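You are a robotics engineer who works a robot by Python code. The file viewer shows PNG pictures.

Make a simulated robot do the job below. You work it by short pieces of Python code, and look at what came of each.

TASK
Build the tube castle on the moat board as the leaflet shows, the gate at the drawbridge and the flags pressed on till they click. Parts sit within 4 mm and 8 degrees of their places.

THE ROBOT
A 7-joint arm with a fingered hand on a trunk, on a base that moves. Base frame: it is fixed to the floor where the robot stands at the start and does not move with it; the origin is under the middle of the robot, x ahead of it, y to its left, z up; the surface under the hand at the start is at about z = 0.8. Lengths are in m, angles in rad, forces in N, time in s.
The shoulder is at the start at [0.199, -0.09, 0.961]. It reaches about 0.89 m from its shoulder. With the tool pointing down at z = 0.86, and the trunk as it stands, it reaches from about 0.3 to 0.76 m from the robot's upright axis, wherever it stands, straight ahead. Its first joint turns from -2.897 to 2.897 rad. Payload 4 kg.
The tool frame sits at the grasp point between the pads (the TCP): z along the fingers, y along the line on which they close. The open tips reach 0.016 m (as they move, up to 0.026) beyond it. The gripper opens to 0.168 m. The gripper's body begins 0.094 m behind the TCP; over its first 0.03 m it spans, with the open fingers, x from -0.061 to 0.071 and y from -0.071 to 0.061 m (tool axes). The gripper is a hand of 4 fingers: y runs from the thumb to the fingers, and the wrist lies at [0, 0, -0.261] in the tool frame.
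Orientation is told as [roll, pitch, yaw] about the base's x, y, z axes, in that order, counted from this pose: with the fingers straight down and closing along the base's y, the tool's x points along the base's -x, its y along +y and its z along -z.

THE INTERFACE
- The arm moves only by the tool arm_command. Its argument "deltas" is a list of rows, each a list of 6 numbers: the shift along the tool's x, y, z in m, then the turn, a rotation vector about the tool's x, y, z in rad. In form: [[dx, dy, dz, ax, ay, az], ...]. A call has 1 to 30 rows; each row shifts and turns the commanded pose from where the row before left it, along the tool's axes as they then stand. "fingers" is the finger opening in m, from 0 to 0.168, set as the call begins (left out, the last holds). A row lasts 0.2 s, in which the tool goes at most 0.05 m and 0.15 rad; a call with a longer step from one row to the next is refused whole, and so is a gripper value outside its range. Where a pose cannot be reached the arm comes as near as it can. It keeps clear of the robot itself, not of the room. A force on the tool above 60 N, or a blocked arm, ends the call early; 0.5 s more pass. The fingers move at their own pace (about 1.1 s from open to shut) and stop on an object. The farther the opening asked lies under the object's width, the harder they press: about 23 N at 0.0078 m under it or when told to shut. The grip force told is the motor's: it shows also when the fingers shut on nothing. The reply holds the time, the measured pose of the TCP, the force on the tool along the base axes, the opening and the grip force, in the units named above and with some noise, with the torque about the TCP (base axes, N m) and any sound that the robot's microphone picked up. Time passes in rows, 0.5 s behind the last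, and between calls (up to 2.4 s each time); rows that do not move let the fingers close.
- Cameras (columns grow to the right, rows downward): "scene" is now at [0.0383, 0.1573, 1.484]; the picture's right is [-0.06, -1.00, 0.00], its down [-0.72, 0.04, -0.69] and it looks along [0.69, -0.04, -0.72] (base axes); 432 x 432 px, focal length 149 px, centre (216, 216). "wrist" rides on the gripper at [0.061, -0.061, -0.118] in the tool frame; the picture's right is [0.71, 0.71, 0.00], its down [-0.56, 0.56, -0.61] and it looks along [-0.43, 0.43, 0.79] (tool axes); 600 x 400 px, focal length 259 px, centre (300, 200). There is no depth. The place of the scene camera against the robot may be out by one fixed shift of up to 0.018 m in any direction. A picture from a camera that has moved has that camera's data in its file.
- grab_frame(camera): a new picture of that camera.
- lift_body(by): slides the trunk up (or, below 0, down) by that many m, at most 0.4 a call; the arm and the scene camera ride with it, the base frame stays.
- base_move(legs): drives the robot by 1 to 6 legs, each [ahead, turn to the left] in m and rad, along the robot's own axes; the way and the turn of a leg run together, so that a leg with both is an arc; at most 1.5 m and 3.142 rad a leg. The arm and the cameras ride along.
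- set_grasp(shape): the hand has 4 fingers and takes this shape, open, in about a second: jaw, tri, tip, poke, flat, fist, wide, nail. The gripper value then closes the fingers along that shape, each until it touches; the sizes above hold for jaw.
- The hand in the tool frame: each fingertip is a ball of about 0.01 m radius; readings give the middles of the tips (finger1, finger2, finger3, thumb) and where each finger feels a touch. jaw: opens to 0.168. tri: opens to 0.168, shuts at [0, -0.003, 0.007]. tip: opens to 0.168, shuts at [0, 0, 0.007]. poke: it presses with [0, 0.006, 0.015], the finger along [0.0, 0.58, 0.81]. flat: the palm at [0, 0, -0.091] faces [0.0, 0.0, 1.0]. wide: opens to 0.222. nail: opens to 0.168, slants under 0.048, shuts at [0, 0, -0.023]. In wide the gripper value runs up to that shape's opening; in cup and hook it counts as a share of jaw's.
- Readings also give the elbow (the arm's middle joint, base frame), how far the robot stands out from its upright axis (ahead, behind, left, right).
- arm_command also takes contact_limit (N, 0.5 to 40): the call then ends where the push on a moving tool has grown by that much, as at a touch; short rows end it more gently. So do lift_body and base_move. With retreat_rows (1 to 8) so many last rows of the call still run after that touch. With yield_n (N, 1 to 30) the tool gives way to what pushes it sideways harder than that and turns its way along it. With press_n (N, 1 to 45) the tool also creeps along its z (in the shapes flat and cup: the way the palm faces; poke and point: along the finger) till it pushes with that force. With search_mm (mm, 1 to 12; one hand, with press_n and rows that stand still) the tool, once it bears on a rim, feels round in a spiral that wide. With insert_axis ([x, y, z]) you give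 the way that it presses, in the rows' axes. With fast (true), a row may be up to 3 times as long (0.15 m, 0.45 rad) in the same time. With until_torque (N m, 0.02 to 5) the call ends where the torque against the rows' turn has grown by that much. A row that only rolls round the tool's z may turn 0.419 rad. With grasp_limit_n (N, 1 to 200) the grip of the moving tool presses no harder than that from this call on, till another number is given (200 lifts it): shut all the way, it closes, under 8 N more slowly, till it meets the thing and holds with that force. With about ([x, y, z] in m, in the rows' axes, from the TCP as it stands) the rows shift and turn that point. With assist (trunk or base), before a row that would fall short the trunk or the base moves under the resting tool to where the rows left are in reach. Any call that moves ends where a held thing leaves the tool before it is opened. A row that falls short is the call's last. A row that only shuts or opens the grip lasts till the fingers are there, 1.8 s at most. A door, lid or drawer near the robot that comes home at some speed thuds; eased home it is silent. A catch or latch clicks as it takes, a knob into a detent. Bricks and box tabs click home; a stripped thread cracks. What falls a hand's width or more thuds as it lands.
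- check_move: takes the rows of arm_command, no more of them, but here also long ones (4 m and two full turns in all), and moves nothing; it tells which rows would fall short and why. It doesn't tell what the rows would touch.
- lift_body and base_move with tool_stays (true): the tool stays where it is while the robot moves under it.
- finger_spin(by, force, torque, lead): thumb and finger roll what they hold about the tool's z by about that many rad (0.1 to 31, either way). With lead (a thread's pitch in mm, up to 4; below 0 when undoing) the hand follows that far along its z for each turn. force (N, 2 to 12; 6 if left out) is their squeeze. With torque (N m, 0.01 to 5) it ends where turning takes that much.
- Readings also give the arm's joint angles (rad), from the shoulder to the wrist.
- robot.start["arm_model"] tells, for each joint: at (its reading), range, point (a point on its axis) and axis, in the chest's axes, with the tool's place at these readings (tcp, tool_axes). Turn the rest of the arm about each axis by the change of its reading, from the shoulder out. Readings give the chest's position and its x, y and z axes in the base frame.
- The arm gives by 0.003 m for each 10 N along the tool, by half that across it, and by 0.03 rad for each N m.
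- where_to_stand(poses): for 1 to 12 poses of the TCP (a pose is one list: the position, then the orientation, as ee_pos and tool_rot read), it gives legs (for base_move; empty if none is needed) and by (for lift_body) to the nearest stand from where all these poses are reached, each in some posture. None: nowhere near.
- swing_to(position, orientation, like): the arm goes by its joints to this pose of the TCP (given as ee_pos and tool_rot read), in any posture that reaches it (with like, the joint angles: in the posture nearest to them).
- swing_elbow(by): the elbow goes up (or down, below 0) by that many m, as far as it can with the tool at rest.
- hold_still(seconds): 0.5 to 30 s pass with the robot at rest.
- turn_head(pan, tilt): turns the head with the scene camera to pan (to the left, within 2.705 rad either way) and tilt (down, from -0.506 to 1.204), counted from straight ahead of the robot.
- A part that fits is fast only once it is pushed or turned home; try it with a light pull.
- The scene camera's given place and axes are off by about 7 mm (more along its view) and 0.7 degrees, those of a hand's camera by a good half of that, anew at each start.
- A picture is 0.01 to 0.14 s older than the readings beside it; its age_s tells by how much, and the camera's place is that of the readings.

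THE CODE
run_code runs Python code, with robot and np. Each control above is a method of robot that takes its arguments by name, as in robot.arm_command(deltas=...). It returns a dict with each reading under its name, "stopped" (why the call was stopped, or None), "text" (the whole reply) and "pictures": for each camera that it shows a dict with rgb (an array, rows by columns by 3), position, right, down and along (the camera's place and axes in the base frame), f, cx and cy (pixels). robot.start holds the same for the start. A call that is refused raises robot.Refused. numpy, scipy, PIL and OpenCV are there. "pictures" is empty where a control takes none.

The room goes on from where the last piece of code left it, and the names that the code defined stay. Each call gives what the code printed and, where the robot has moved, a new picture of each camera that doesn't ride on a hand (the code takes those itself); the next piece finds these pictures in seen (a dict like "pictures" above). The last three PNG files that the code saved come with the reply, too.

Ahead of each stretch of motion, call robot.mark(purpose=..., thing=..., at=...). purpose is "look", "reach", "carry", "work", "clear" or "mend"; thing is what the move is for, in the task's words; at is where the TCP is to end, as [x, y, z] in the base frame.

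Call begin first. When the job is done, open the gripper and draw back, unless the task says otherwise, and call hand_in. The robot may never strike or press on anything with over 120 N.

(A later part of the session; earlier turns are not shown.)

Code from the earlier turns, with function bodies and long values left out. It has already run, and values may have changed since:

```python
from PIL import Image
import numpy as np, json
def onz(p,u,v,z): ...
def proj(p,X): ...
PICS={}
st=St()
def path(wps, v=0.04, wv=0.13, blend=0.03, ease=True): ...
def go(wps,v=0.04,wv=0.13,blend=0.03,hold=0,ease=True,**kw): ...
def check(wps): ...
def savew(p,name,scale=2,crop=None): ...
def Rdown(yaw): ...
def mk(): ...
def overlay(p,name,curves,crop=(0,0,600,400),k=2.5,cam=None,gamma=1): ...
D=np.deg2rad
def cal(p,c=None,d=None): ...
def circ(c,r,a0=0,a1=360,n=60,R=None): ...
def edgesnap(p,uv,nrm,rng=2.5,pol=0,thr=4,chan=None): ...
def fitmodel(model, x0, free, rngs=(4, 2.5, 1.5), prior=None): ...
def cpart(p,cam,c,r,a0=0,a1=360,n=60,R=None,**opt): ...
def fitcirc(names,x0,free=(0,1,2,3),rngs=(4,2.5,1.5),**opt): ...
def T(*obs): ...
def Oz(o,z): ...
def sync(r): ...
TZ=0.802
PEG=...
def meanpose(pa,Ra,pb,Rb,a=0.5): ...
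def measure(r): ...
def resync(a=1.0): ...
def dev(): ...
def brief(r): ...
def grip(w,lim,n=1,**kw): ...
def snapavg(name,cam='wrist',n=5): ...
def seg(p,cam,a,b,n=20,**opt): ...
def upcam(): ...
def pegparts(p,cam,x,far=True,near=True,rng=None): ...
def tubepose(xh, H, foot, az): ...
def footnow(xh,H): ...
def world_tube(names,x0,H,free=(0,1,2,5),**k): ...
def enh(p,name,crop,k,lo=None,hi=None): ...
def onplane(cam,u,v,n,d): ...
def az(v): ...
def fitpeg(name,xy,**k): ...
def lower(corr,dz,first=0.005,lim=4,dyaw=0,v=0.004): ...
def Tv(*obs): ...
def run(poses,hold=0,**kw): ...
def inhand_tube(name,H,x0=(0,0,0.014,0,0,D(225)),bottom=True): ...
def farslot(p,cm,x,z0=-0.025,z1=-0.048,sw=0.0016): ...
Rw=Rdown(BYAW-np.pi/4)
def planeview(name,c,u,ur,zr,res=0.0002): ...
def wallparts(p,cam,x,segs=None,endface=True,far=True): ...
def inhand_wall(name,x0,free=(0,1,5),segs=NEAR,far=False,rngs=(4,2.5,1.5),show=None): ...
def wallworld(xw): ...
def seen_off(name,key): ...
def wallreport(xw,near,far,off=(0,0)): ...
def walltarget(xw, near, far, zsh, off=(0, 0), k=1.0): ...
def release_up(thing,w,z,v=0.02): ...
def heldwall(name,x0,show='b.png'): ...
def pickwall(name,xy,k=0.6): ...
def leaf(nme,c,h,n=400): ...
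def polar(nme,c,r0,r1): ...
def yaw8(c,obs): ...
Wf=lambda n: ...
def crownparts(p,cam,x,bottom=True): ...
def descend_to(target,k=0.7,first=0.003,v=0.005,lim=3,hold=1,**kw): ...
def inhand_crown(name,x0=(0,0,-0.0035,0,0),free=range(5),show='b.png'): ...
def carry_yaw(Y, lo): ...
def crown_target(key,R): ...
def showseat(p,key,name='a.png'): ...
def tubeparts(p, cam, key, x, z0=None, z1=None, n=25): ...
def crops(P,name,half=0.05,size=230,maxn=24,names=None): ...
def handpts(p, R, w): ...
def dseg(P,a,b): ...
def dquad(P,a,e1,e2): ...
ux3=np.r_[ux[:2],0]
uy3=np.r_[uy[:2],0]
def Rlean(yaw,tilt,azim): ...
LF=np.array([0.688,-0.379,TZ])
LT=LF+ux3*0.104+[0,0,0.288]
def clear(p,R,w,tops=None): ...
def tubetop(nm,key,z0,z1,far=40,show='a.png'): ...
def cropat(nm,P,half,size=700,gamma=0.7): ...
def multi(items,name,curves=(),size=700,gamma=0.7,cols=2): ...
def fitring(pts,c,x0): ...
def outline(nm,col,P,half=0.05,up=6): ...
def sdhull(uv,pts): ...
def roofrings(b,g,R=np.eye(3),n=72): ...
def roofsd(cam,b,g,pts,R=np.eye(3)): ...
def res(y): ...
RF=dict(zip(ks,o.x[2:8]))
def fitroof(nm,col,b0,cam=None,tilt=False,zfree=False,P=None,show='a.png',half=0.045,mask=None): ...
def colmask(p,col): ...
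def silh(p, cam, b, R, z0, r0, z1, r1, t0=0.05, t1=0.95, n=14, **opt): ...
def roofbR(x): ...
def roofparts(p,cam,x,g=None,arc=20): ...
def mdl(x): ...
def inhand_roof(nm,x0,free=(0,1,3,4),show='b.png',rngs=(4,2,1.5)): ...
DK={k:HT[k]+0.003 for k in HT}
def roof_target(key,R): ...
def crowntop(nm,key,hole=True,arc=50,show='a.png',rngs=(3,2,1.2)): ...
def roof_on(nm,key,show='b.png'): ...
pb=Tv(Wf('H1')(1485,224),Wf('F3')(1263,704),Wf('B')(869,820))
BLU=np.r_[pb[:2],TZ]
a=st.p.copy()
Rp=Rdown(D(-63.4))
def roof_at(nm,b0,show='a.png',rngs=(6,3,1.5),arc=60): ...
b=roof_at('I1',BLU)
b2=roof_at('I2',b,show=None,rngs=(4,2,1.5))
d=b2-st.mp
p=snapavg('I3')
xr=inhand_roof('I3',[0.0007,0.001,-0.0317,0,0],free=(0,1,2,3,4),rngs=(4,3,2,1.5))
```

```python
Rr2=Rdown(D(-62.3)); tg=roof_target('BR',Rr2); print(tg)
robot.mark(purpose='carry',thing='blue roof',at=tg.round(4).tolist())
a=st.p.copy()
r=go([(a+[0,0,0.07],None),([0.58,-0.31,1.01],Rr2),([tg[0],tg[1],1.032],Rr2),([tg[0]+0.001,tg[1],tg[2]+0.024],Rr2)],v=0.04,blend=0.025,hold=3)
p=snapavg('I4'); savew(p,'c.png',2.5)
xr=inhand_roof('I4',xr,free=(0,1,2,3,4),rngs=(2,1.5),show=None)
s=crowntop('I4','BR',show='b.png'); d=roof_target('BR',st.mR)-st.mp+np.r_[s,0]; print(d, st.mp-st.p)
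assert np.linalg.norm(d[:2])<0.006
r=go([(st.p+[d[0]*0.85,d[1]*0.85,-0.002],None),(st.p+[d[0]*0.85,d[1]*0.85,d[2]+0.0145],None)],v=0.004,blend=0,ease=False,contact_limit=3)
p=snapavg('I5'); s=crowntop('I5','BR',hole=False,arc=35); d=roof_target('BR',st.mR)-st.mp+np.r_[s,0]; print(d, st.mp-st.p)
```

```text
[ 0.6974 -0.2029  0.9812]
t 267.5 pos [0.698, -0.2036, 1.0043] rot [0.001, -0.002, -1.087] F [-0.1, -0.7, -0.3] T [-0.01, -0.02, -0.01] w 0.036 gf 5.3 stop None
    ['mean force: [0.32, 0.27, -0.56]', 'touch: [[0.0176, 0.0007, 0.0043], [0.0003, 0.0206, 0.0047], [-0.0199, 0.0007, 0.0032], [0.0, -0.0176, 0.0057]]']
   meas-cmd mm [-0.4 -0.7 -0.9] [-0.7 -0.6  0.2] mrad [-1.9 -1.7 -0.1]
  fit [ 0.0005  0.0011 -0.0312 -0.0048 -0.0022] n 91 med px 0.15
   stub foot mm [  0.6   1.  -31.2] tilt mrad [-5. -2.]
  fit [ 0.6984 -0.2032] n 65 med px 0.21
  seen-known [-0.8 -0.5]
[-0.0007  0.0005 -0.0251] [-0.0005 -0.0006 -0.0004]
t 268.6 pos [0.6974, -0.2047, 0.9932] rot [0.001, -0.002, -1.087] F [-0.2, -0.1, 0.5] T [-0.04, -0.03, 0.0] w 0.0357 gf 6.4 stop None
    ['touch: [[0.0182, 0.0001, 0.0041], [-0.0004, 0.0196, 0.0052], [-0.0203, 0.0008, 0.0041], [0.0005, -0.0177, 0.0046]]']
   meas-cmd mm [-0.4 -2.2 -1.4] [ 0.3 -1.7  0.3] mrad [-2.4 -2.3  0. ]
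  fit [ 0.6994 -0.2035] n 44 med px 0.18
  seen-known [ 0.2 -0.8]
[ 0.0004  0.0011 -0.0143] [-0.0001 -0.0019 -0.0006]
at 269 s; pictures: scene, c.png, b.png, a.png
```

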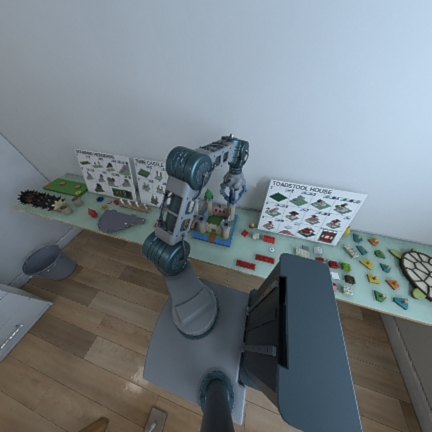

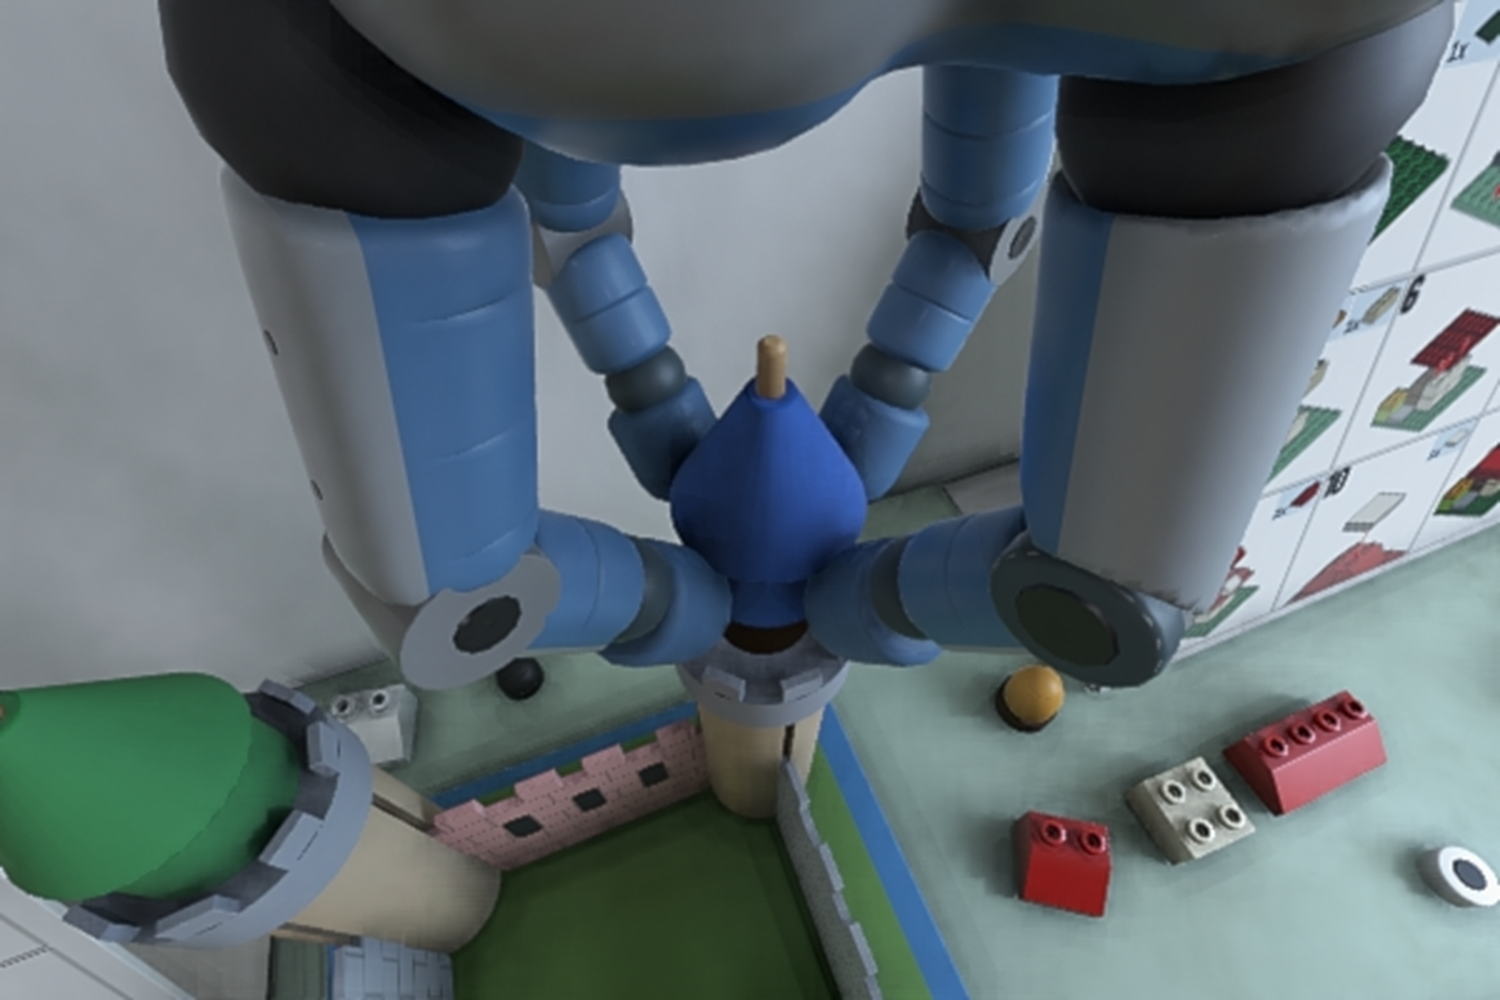

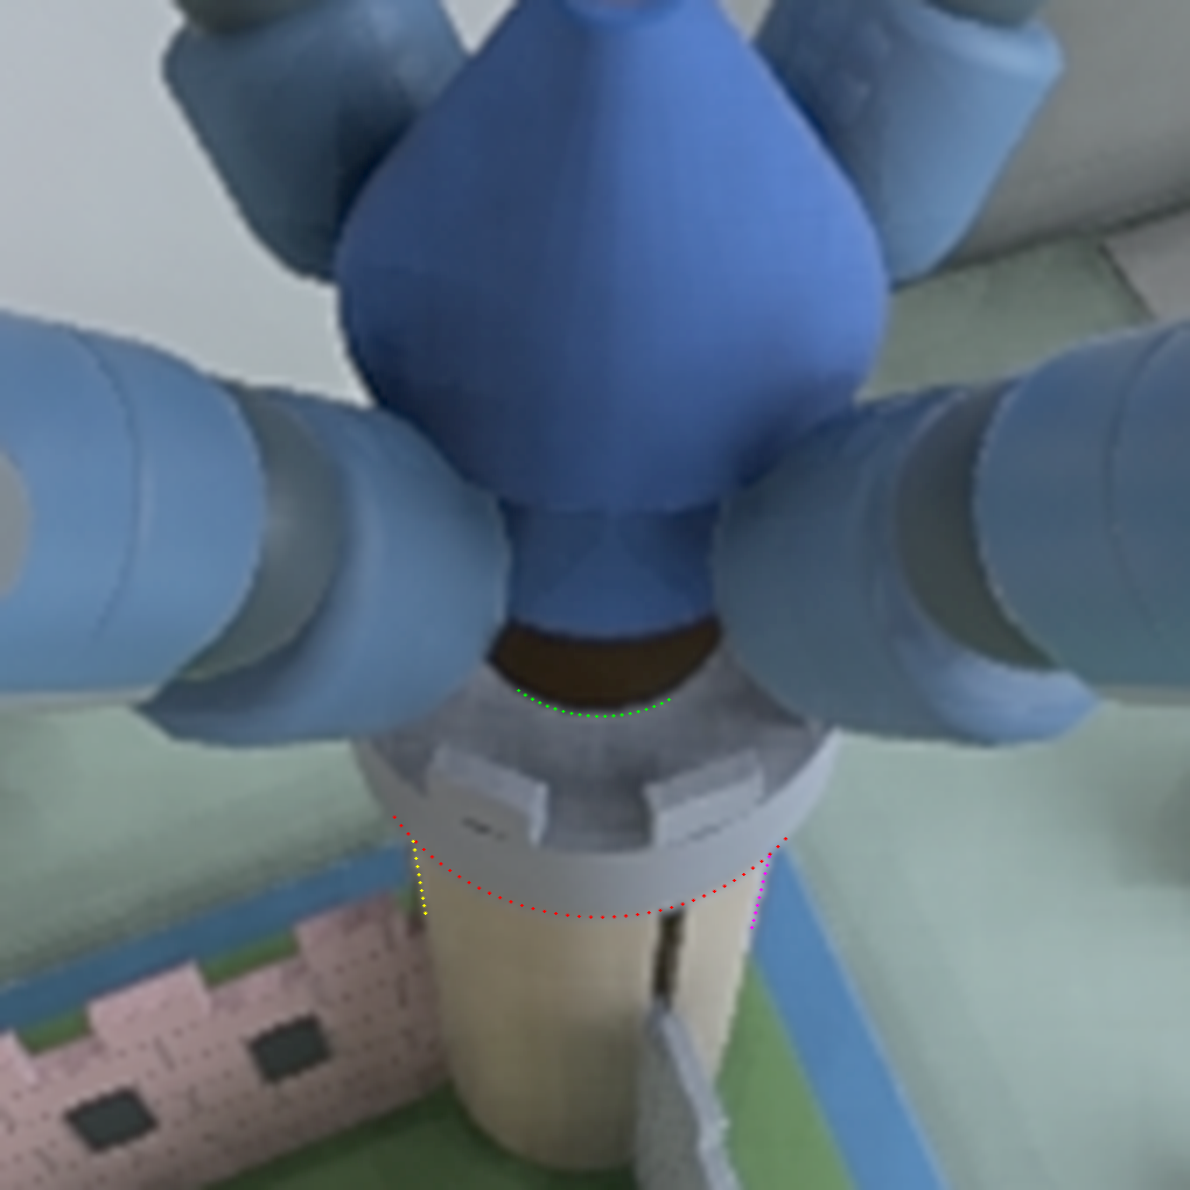

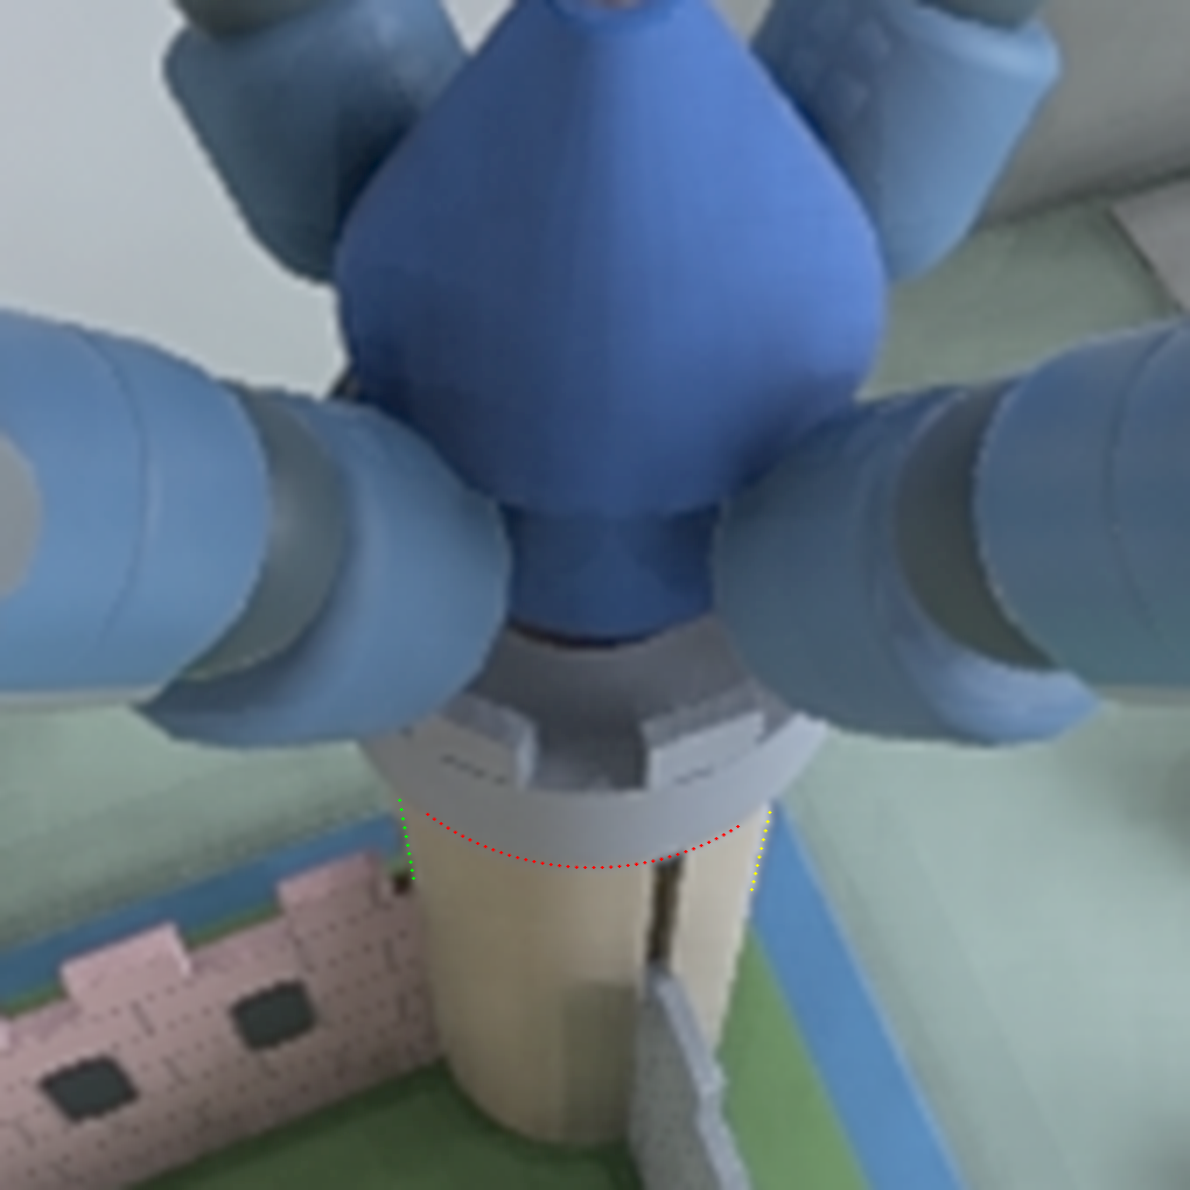

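```python
r=go([(st.p+[0.0004,0.0010,-0.001],None),(st.p+[0.0004,0.0010,-0.0115],None)],v=0.004,blend=0,ease=False,contact_limit=3)
p=snapavg('I6'); xr2=inhand_roof('I6',xr,free=(0,1,2,3,4),rngs=(2,1.5)); dz=(st.mp-roof_target('BR',st.mR)); print(dz)
```

```text
t 269.7 pos [0.6981, -0.2046, 0.9833] rot [0.001, -0.002, -1.087] F [-0.5, 0.8, -0.5] T [0.0, 0.02, 0.01] w 0.0359 gf 5.9 stop None
    ['touch: [[0.0179, -0.0001, 0.0036], [0.0015, 0.0205, 0.0061], [-0.0199, -0.0001, 0.0043], [-0.0002, -0.0188, 0.0042]]']
   meas-cmd mm [-0.1 -3.1  0.2] [-1.7 -1.3  0.8] mrad [-2.1 -2.7  0.6]
  fit [ 0.0005  0.0012 -0.0314 -0.0067 -0.0043] n 84 med px 0.14
   stub foot mm [  0.7   1.  -31.4] tilt mrad [-7. -4.]
[-0.0007 -0.0012  0.0038]
at 270 s; pictures: scene, b.png
```

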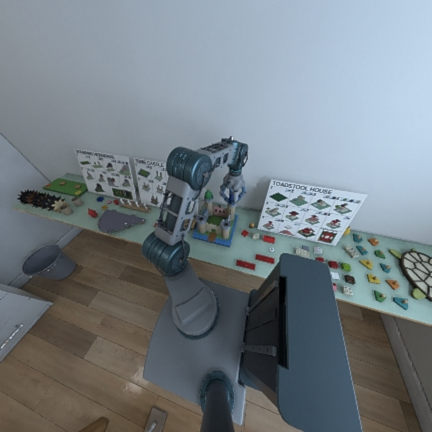

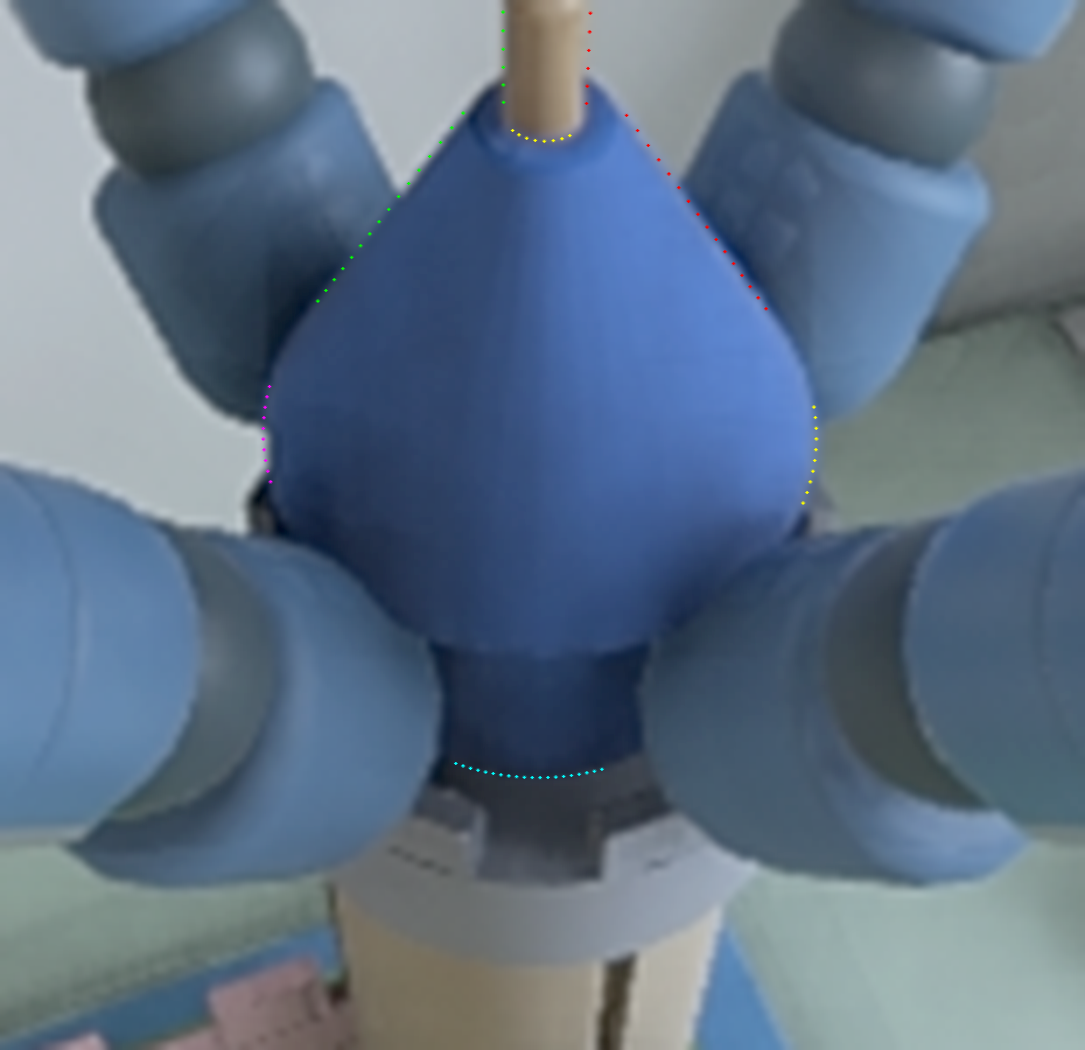

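```python
robot.mark(purpose='clear',thing='blue roof',at=[0.698,-0.203,1.06])
r=run([],hold=3,fingers=0.058)
p=snapavg('I7'); xb=roof_on('I7','BR')
q=snapavg('S9','scene',n=8)
Image.fromarray(q['rgb']).crop((240,165,432,325)).resize((1344,1120),Image.LANCZOS).save('a.png')
print(q['position'],[k for k in PICS if PICS[k]['rgb'].shape[1]==432])
crops([0.82,-0.88,0.84],'c.png',half=0.15,size=260,maxn=18)
```

```text
t 271.2 pos [0.6981, -0.2047, 0.983] rot [0.001, -0.002, -1.087] F [-0.7, -0.1, -0.2] T [-0.03, 0.03, 0.01] w 0.0566 gf 0.0 stop None
    ['mean force: [0.08, 0.07, 0.1]']
   meas-cmd mm [-0.1 -3.2 -0.1] [-1.7 -1.4  0.6] mrad [-2.2 -2.5  0.5]
  fit [ 0.6986 -0.2038  0.9495 -0.0068  0.001 ] n 88 med px 0.11
   foot - place mm [-0.7 -1.3  0.9] tilt [-7.  1.]
[ 0.1044 -0.331   1.5376] ['S2', 'S3', 'S4', 'S5', 'S6', 'S7', 'S8', 'S9']
at 271 s; pictures: scene, b.png, a.png, c.png
```

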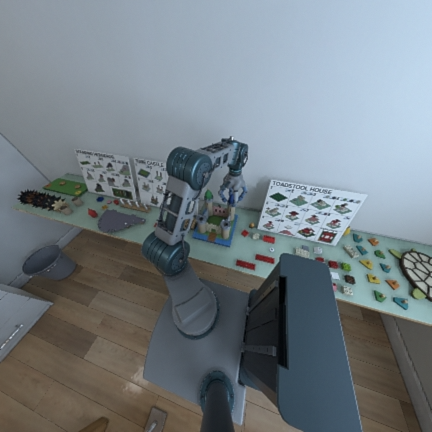

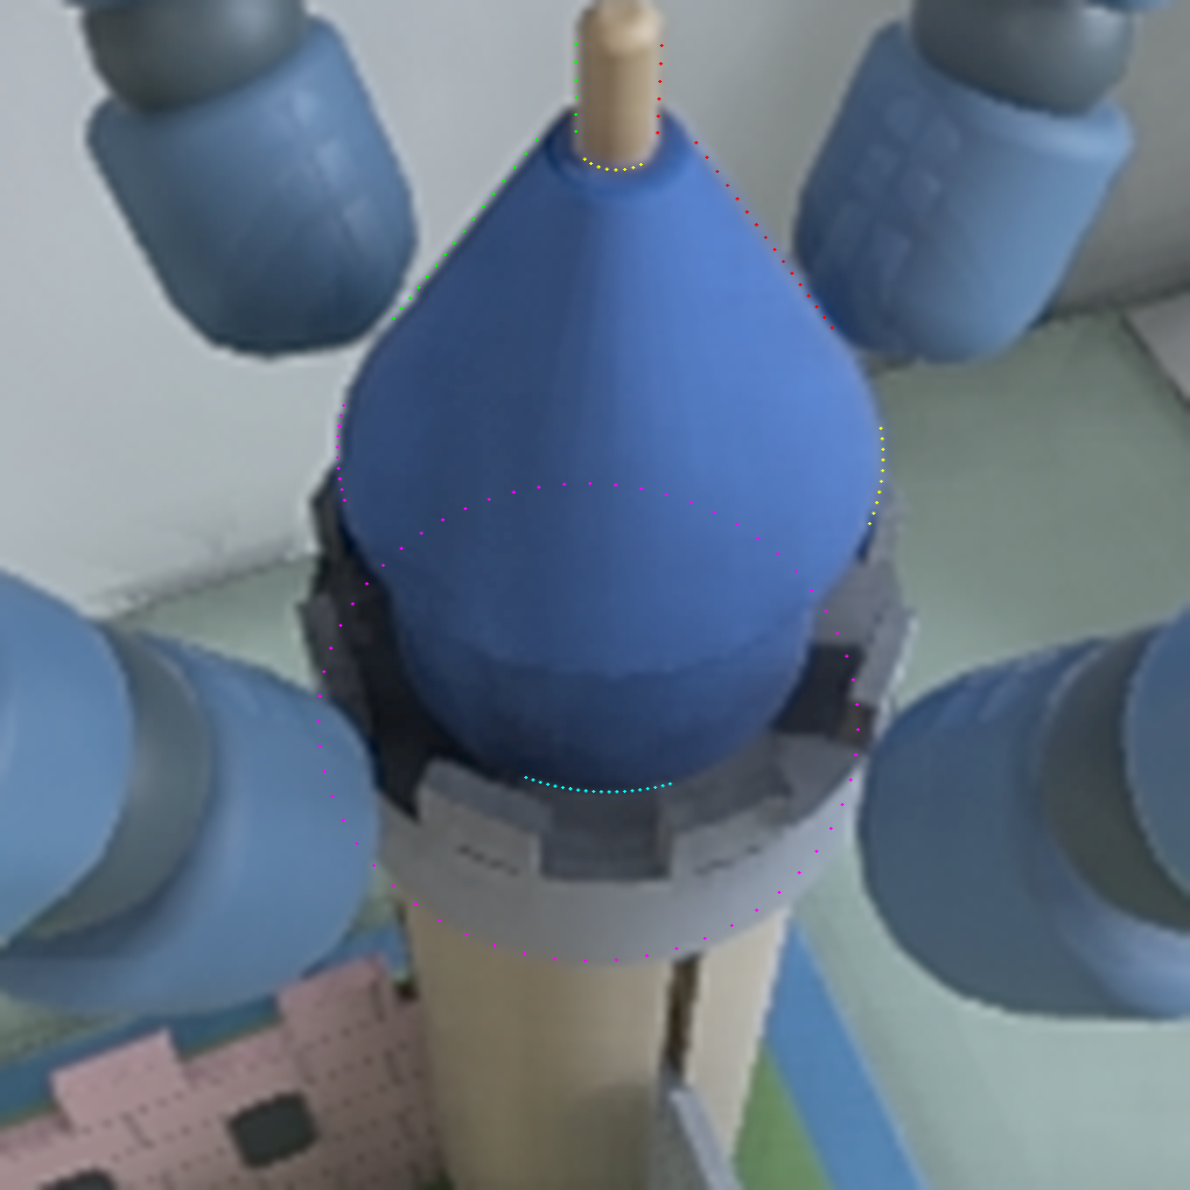

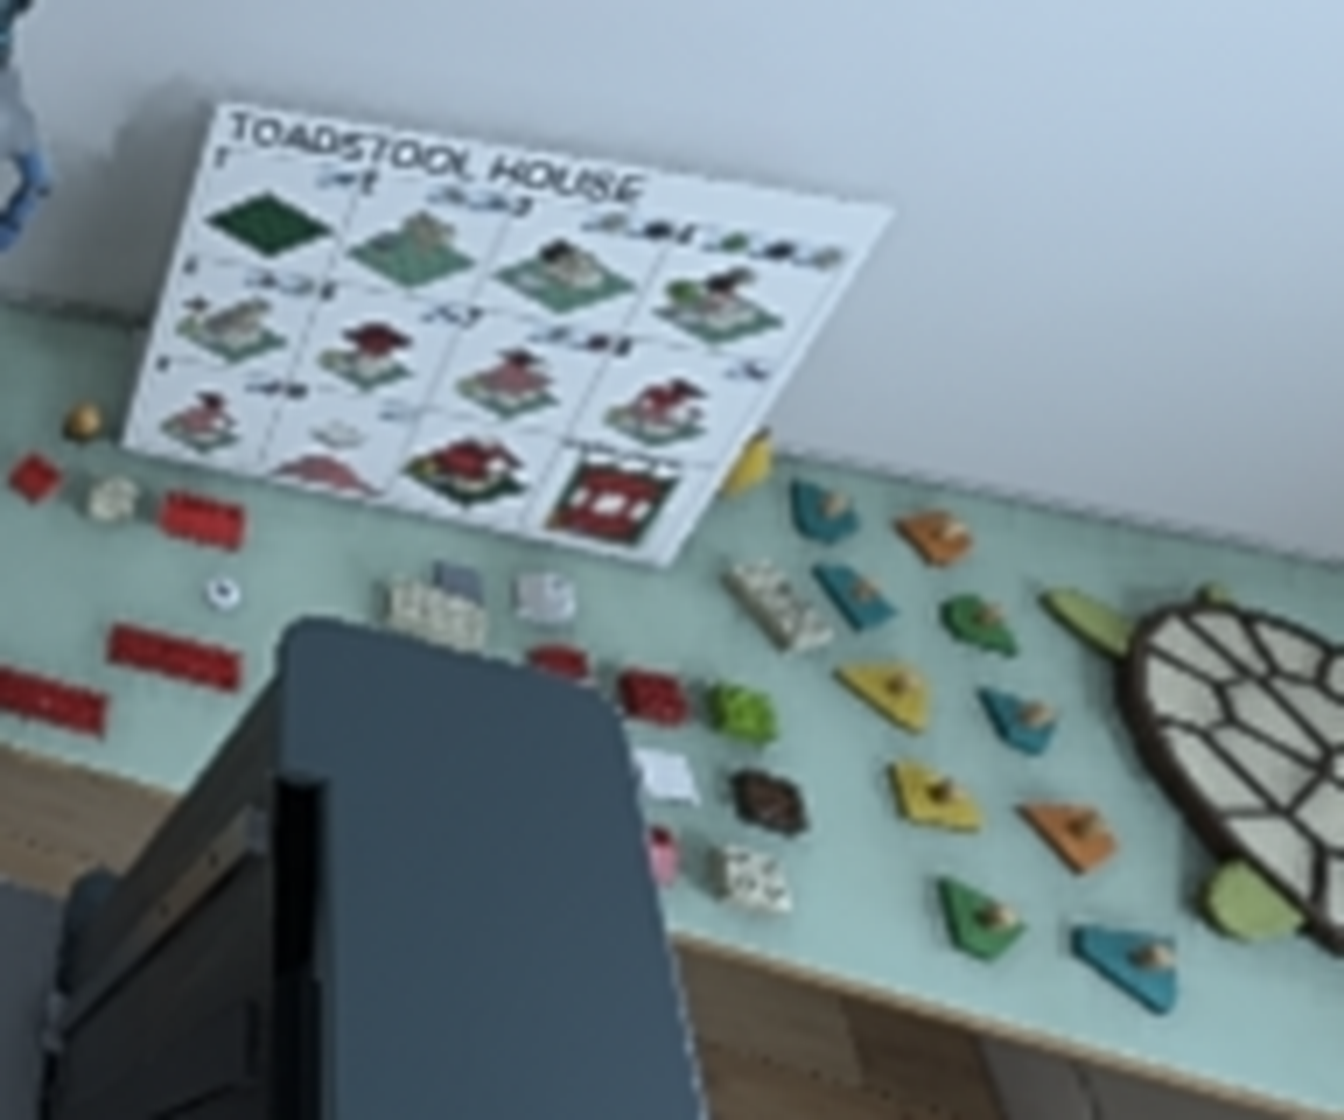

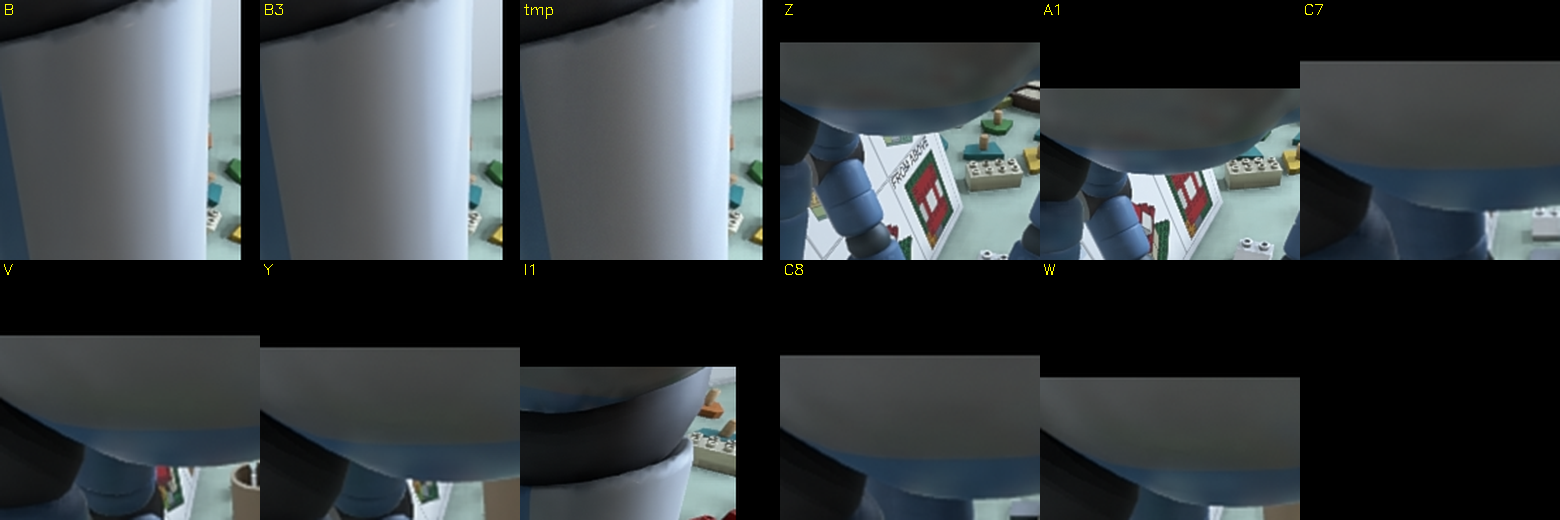

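```python
c_=PICS['S9']
print('leaflet right foot',onz(c_,240+665/7,165+568/7,TZ),'left foot',onz(c_,240+122/7,165+445/7,TZ),'pin',onz(c_,240+768/7,165+430/7,0.878))
robot.mark(purpose='reach',thing='yellow roof',at=[0.81,-0.88,0.837])
a=st.p.copy()
r=go([(a+[0,-0.001,0.078],None),([0.665,-0.335,1.06],Rw)],v=0.04,blend=0.02)
r=robot.base_move(legs=[[-0.55,0]]); measure(r); resync(); print(r['text'])
p=snapavg('J1'); savew(p,'c.png',2.5)
q=snapavg('S10','scene',n=8)
Image.fromarray(q['rgb']).crop((170,130,330,290)).resize((1120,1120),Image.LANCZOS).save('a.png')
```

```text
leaflet right foot [ 0.7223 -0.8184  0.802 ] left foot [ 0.702  -0.3909  0.802 ] pin [ 0.8236 -0.866   0.878 ]
t 273.1 pos [0.664, -0.3389, 1.061] rot [0.005, -0.003, -0.716] F [-0.1, 0.1, -0.3] T [0.04, -0.03, 0.02] w 0.0566 gf 0.0 stop None
   meas-cmd mm [-1.  -3.9  1. ] [-1.9 -3.3 -0.1] mrad [ 1.6 -4.7 -1.9]
t: 276.3
ee_pos: [0.6989, -0.8956, 1.0607]
tool_rot: [0.001, -0.005, -0.718]
wrist_force: [0.0, 0.7, 0.3]
ft_torque: [-0.03, -0.02, 0.05]
gripper_width: 0.0566
gripper_force: 0.0
shape: jaw
fingertips: [[0.0382, -0.0004, 0.0071], [0.0005, 0.038, 0.0069], [-0.0387, -0.0001, 0.0071], [0.0004, -0.0391, 0.0069]]
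joint angles: [0.955, 1.203, 0.384, 1.337, -0.005, 1.419, -1.374]
elbow: [0.4476, -0.7514, 1.3278]
trunk travel left (down, up): [-0.583, 0.007]
robot x, y, heading: [0.2082, -0.8461, 1.63]
stands out: [0.256, 0.261, 0.267, 0.553]
chest position: [0.2078, -0.8478, 1.0989]
chest axes: [[-0.0611, 0.9981, -0.0004], [-0.9981, -0.0611, 0.0001], [0.0001, 0.0004, 1.0]]
head pan, tilt: [-1.299, 0.85]
at 276 s; pictures: scene, c.png, a.png
```

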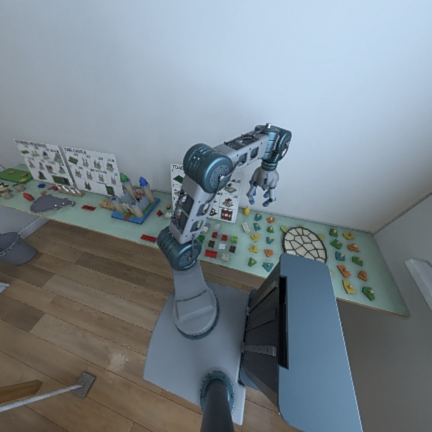

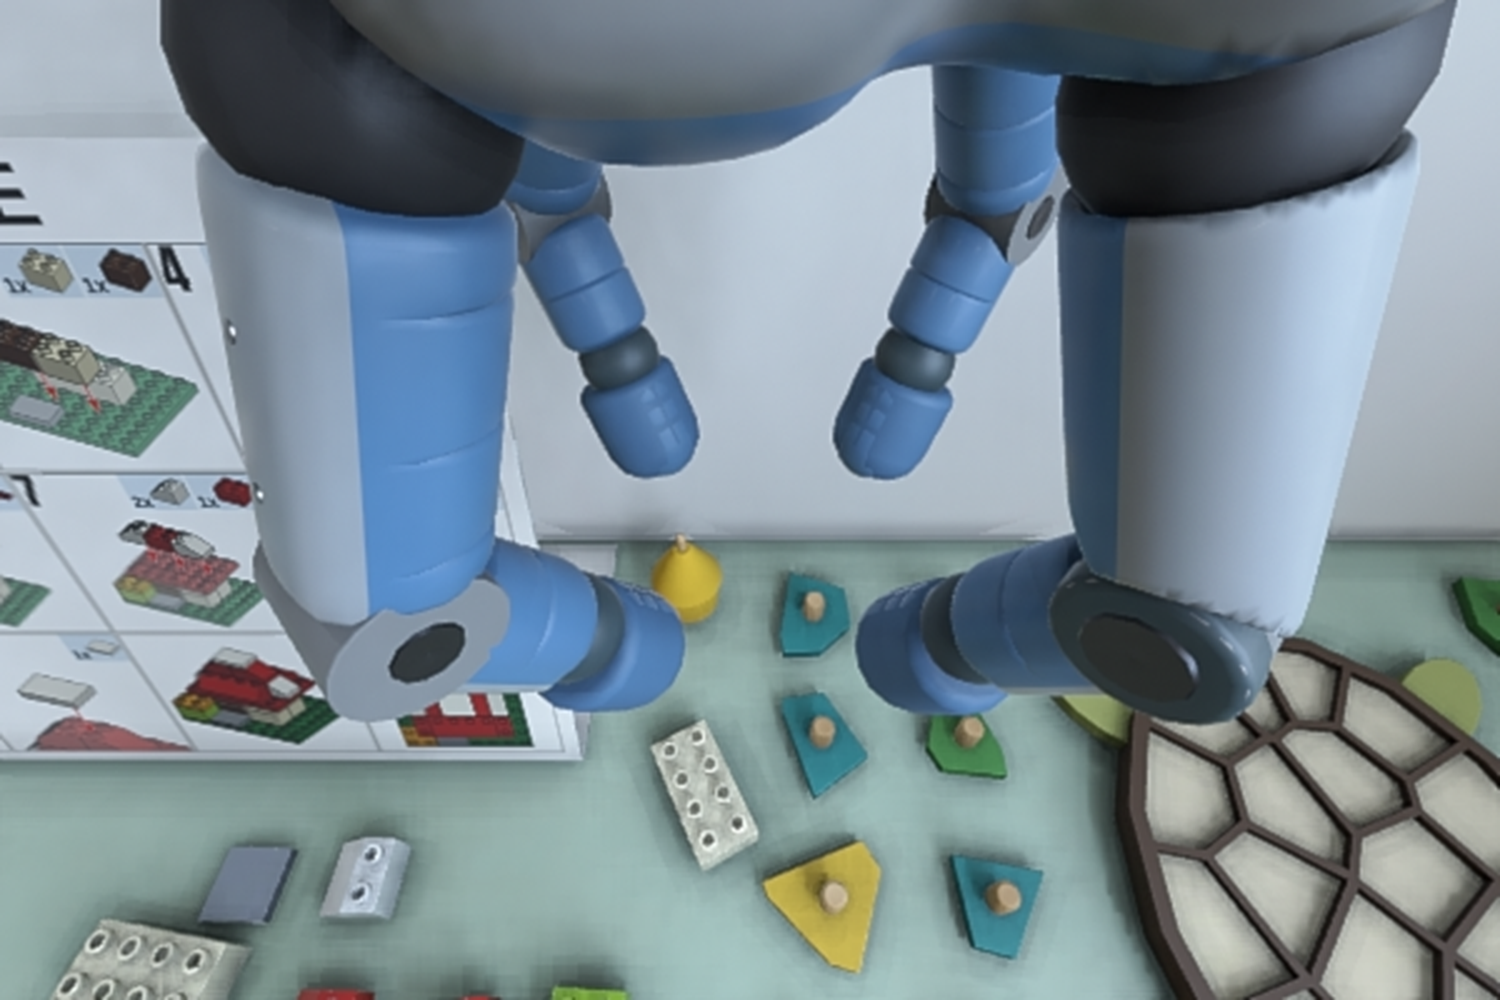

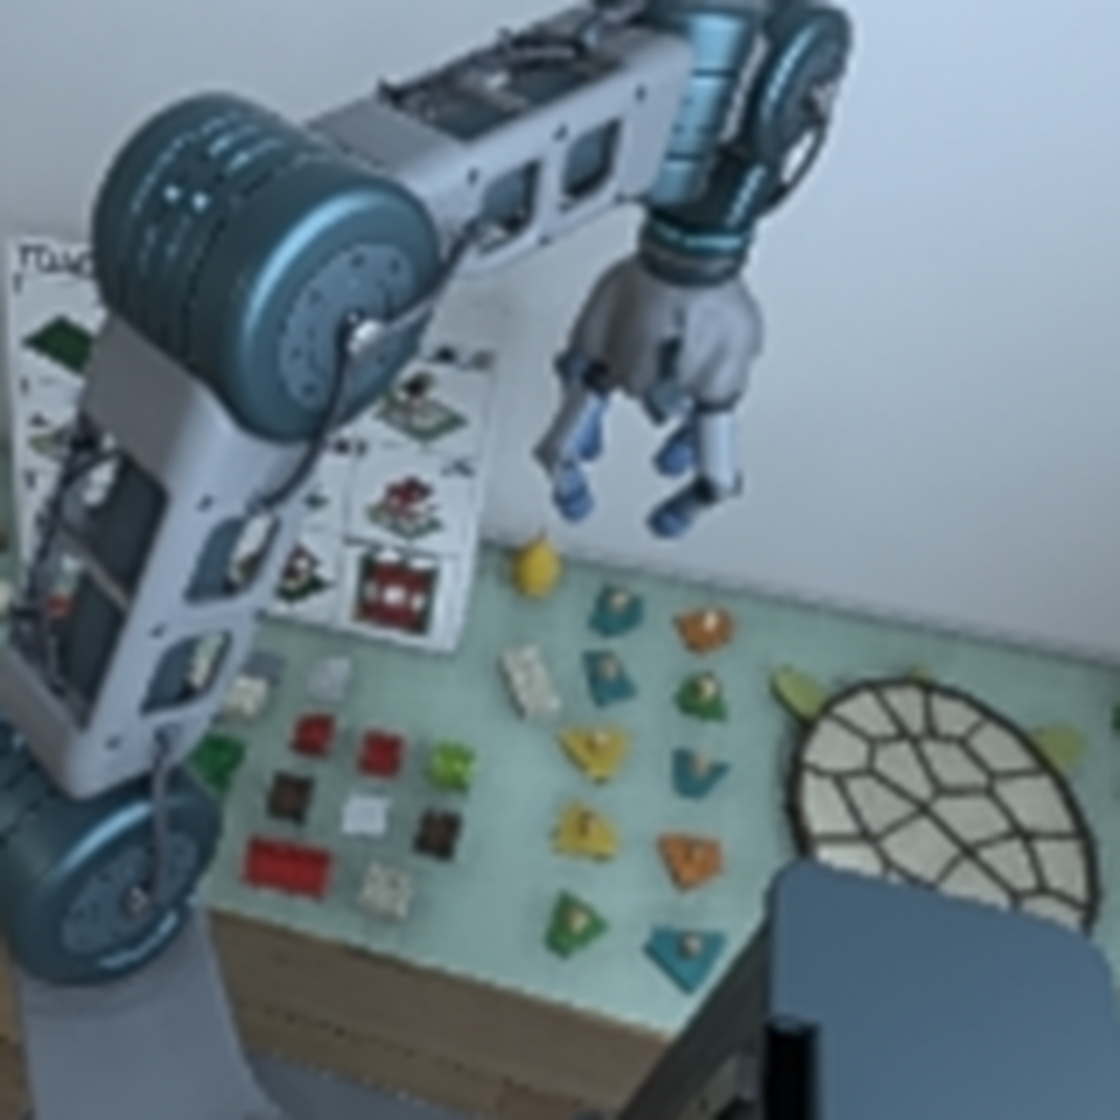

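```python
Z=Wf('J1')
print('foot',Oz(Z(583,760),TZ),'plate corner',Oz(Z(617,545),TZ+0.002),'wall',Oz(Z(750,541),TZ),Oz(Z(1450,540),TZ),Oz(Z(560,541),TZ))
pin=Oz(Z(682,539),0.879); print('pin',pin)
YE=roof_at('J1',[pin[0],pin[1],TZ],show=None,rngs=(3,2,1.5),arc=30); print(YE)
print('knob',Oz(Z(815,600),TZ+0.03),[Oz(Z(*q),TZ+0.01)[:2] for q in((790,572),(845,588),(850,625),(822,652),(781,652))])
RFt=Oz(Z(583,760),TZ)
overlay(PICS['J1'],'a.png',[np.linspace(RFt,RFt+LT-LF,50),*roofrings(YE,RF,n=30)],crop=(250,80,410,250),k=7)
```

```text
foot [ 0.716  -0.7958  0.802 ] plate corner [ 0.8589 -0.7864  0.804 ] wall [ 0.8703 -0.8777  0.802 ] [ 0.9067 -1.3655  0.802 ] [ 0.8606 -0.7455  0.802 ]
pin [ 0.8156 -0.8439  0.879 ]
  fit [ 0.8169 -0.843   0.802   0.      0.    ] n 87 med px 0.33
[ 0.8169 -0.843   0.802 ]
knob [ 0.8095 -0.9213  0.832 ] [array([ 0.8407, -0.9062]), array([ 0.8311, -0.9419]), array([ 0.8049, -0.9445]), array([ 0.7856, -0.9273]), array([ 0.7839, -0.9027])]
at 276 s; pictures: a.png
```

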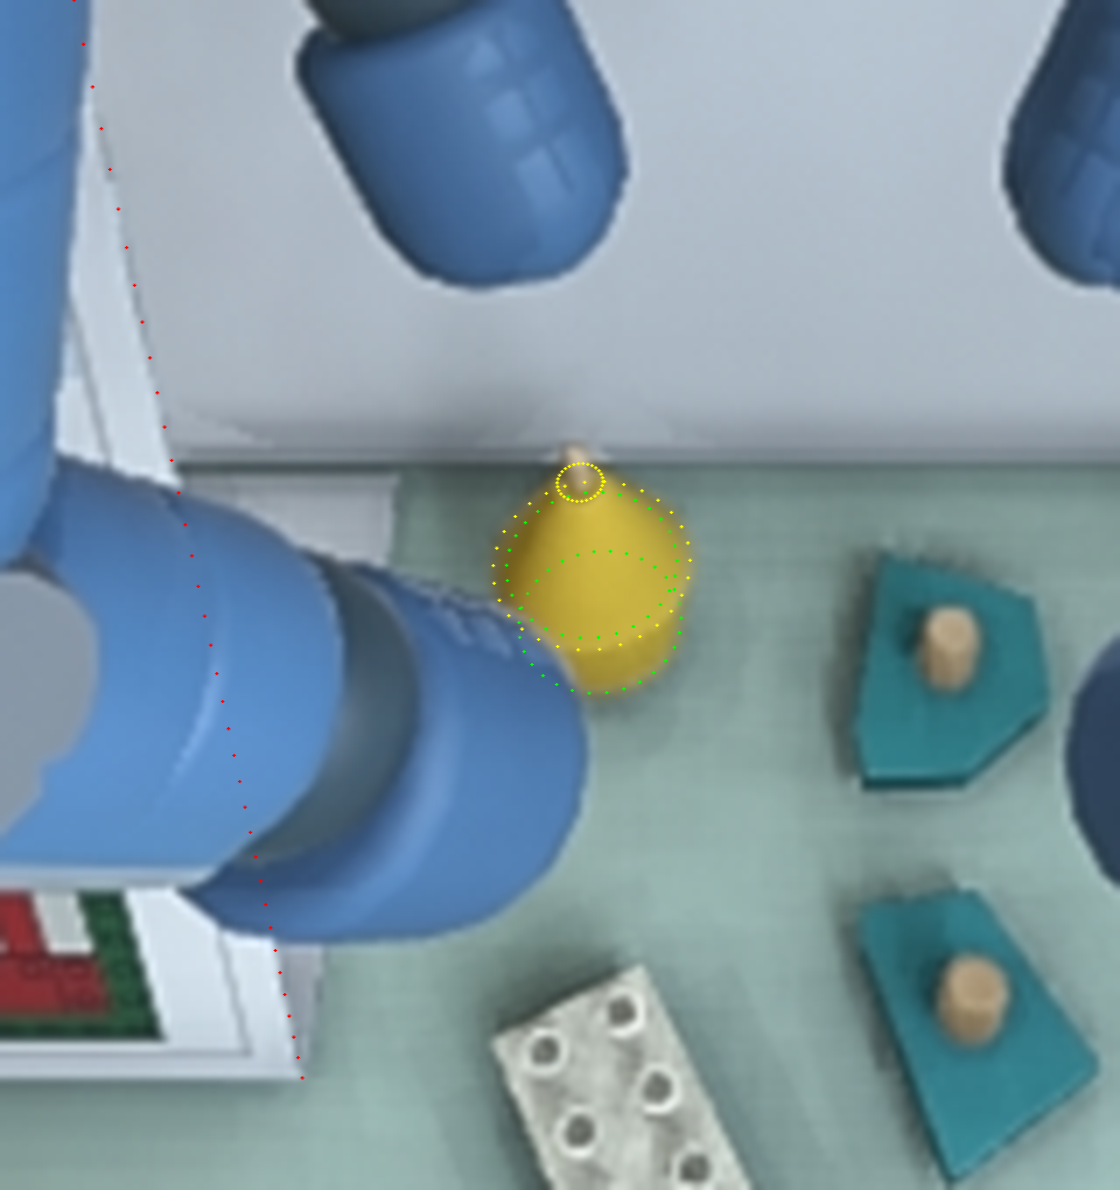

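```python
RFt=np.array([0.7155,-0.7958,TZ]); WALL0=np.array([0.8703,-0.8777,0])
def clear2(p,R,w):
    P,r_=handpts(p,R,w); o={}
    o['wall']=(-(P-WALL0)@ux3-r_).min()
    o['lf']=(dquad(P,RFt,LT-LF,uy3*0.42)-r_).min()
    o['knob']=(dseg(P,[0.8095,-0.9213,TZ],[0.8095,-0.9213,TZ+0.028])-0.008-r_).min()
    o['table']=(P[:,2]-r_+0.001-TZ).min()
    return {k:round(float(v)*1000,1) for k,v in o.items()}
out=[]
for w,dl in((0.05,0.0),(0.056,0.003),(0.062,0.006)):
 for yaw in(-50,-45,-41,-37,-32):
  for tl in(12,14,16,18,20):
    for aa in(190,200,210,220,230):
        R_=Rlean(yaw,tl,aa); ax=-R_[:,2]; c0=np.r_[YE[:2]+dl*np.array([np.cos(D(205)),np.sin(D(205))]),TZ+0.026]; p_=c0+ax*0.0065
        m=clear2(p_,R_,w); out.append((min(m['wall'],m['lf']),w,yaw,tl,aa,m))
for w in(0.05,0.056,0.062):
  for tl in(12,14,16,18,20): print(sorted([q for q in out if q[3]==tl and q[1]==w],key=lambda q:-q[0])[0])
print('pin grasp')
out=[]
for yaw in(-50,-45,-41,-37,-32):
  for tl in(6,8,10,12):
    for aa in(190,200,210,220,230):
        R_=Rlean(yaw,tl,aa); ax=-R_[:,2]; p_=np.r_[YE[:2],TZ+0.074]+ax*0.0065
        m=clear2(p_,R_,0.014); out.append((min(m['wall'],m['lf']),yaw,tl,aa,m))
for tl in(6,8,10,12): print(sorted([q for q in out if q[2]==tl],key=lambda q:-q[0])[0])
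```

```text
(1.0, 0.05, -41, 12, 200, {'wall': 1.4, 'lf': 1.0, 'knob': 29.7, 'table': 8.6})
(2.3, 0.05, -41, 14, 210, {'wall': 2.3, 'lf': 3.0, 'knob': 28.5, 'table': 7.0})
(3.0, 0.05, -41, 16, 210, {'wall': 4.1, 'lf': 3.0, 'knob': 28.2, 'table': 5.9})
(3.9, 0.05, -41, 18, 220, {'wall': 3.9, 'lf': 5.3, 'knob': 26.8, 'table': 4.3})
(5.5, 0.05, -41, 20, 220, {'wall': 5.5, 'lf': 5.8, 'knob': 26.4, 'table': 3.2})
(0.7, 0.056, -41, 12, 210, {'wall': 2.0, 'lf': 0.7, 'knob': 28.8, 'table': 7.5})
(2.3, 0.056, -41, 14, 220, {'wall': 2.3, 'lf': 2.5, 'knob': 27.7, 'table': 5.9})
(3.0, 0.056, -41, 16, 220, {'wall': 3.9, 'lf': 3.0, 'knob': 27.4, 'table': 4.7})
(3.6, 0.056, -41, 18, 220, {'wall': 5.5, 'lf': 3.6, 'knob': 27.1, 'table': 3.4})
(5.1, 0.056, -32, 20, 200, {'wall': 5.2, 'lf': 5.1, 'knob': 21.7, 'table': 4.8})
(0.7, 0.062, -41, 12, 230, {'wall': 0.7, 'lf': 1.9, 'knob': 28.0, 'table': 6.5})
(2.0, 0.062, -41, 14, 230, {'wall': 2.0, 'lf': 2.9, 'knob': 27.5, 'table': 5.1})
(3.3, 0.062, -41, 16, 230, {'wall': 3.3, 'lf': 4.0, 'knob': 27.2, 'table': 3.7})
(4.6, 0.062, -41, 18, 230, {'wall': 4.6, 'lf': 5.2, 'knob': 27.0, 'table': 2.4})
(5.9, 0.062, -41, 20, 230, {'wall': 5.9, 'lf': 6.4, 'knob': 26.8, 'table': 1.0})
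pin grasp
(-0.6, -45, 6, 220, {'wall': -0.6, 'lf': 1.8, 'knob': 60.1, 'table': 61.2})
(2.4, -41, 8, 220, {'wall': 2.4, 'lf': 3.6, 'knob': 59.2, 'table': 60.7})
(5.7, -41, 10, 220, {'wall': 5.8, 'lf': 5.7, 'knob': 58.9, 'table': 60.1})
(7.3, -41, 12, 220, {'wall': 7.8, 'lf': 7.3, 'knob': 58.5, 'table': 59.5})
at 276 s; pictures: none, as the robot has not moved
```

```python
def ypose(YE,yaw=-41,tl=16,aa=226,dl=0.0065,hc=0.025):
    R_=Rlean(yaw,tl,aa); ax=-R_[:,2]; return np.r_[YE[:2]+dl*np.array([np.cos(D(aa-8)),np.sin(D(aa-8))]),TZ+hc]+ax*0.0065,R_,ax
gy,Ry_,axy=ypose(YE); print(gy)
for s in(0,0.02,0.05,0.09,0.13): print(s,clear2(gy+axy*s,Ry_,0.066))
W=[(gy+axy*0.14,Ry_),(gy+axy*0.075,Ry_)]
print([min(clear2(q,R_,0.066).values()) for q,R_ in path(W,0.02,0.13,0.02,False)])
check(W+[(gy,Ry_)])
```

```text
[ 0.8105 -0.8483  0.8332]
0 {'wall': 3.2, 'lf': 3.7, 'knob': 26.2, 'table': 2.2}
0.02 {'wall': 7.3, 'lf': 8.0, 'knob': 28.7, 'table': 21.4}
0.05 {'wall': 13.4, 'lf': 17.4, 'knob': 38.4, 'table': 50.2}
0.09 {'wall': 21.7, 'lf': 29.9, 'knob': 66.9, 'table': 88.7}
0.13 {'wall': 29.9, 'lf': 33.2, 'knob': 102.1, 'table': 127.1}
[66.1, 54.6, 44.6, 36.7, 32.0, 31.3, 31.3, 26.4, 22.5, 18.6]
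every row is in reach
fingertips at the last pose, as now bent (base frame): [[0.782, -0.822, 0.827], [0.834, -0.82, 0.838], [0.839, -0.872, 0.828], [0.786, -0.876, 0.816]]
at 276 s; pictures: scene
```

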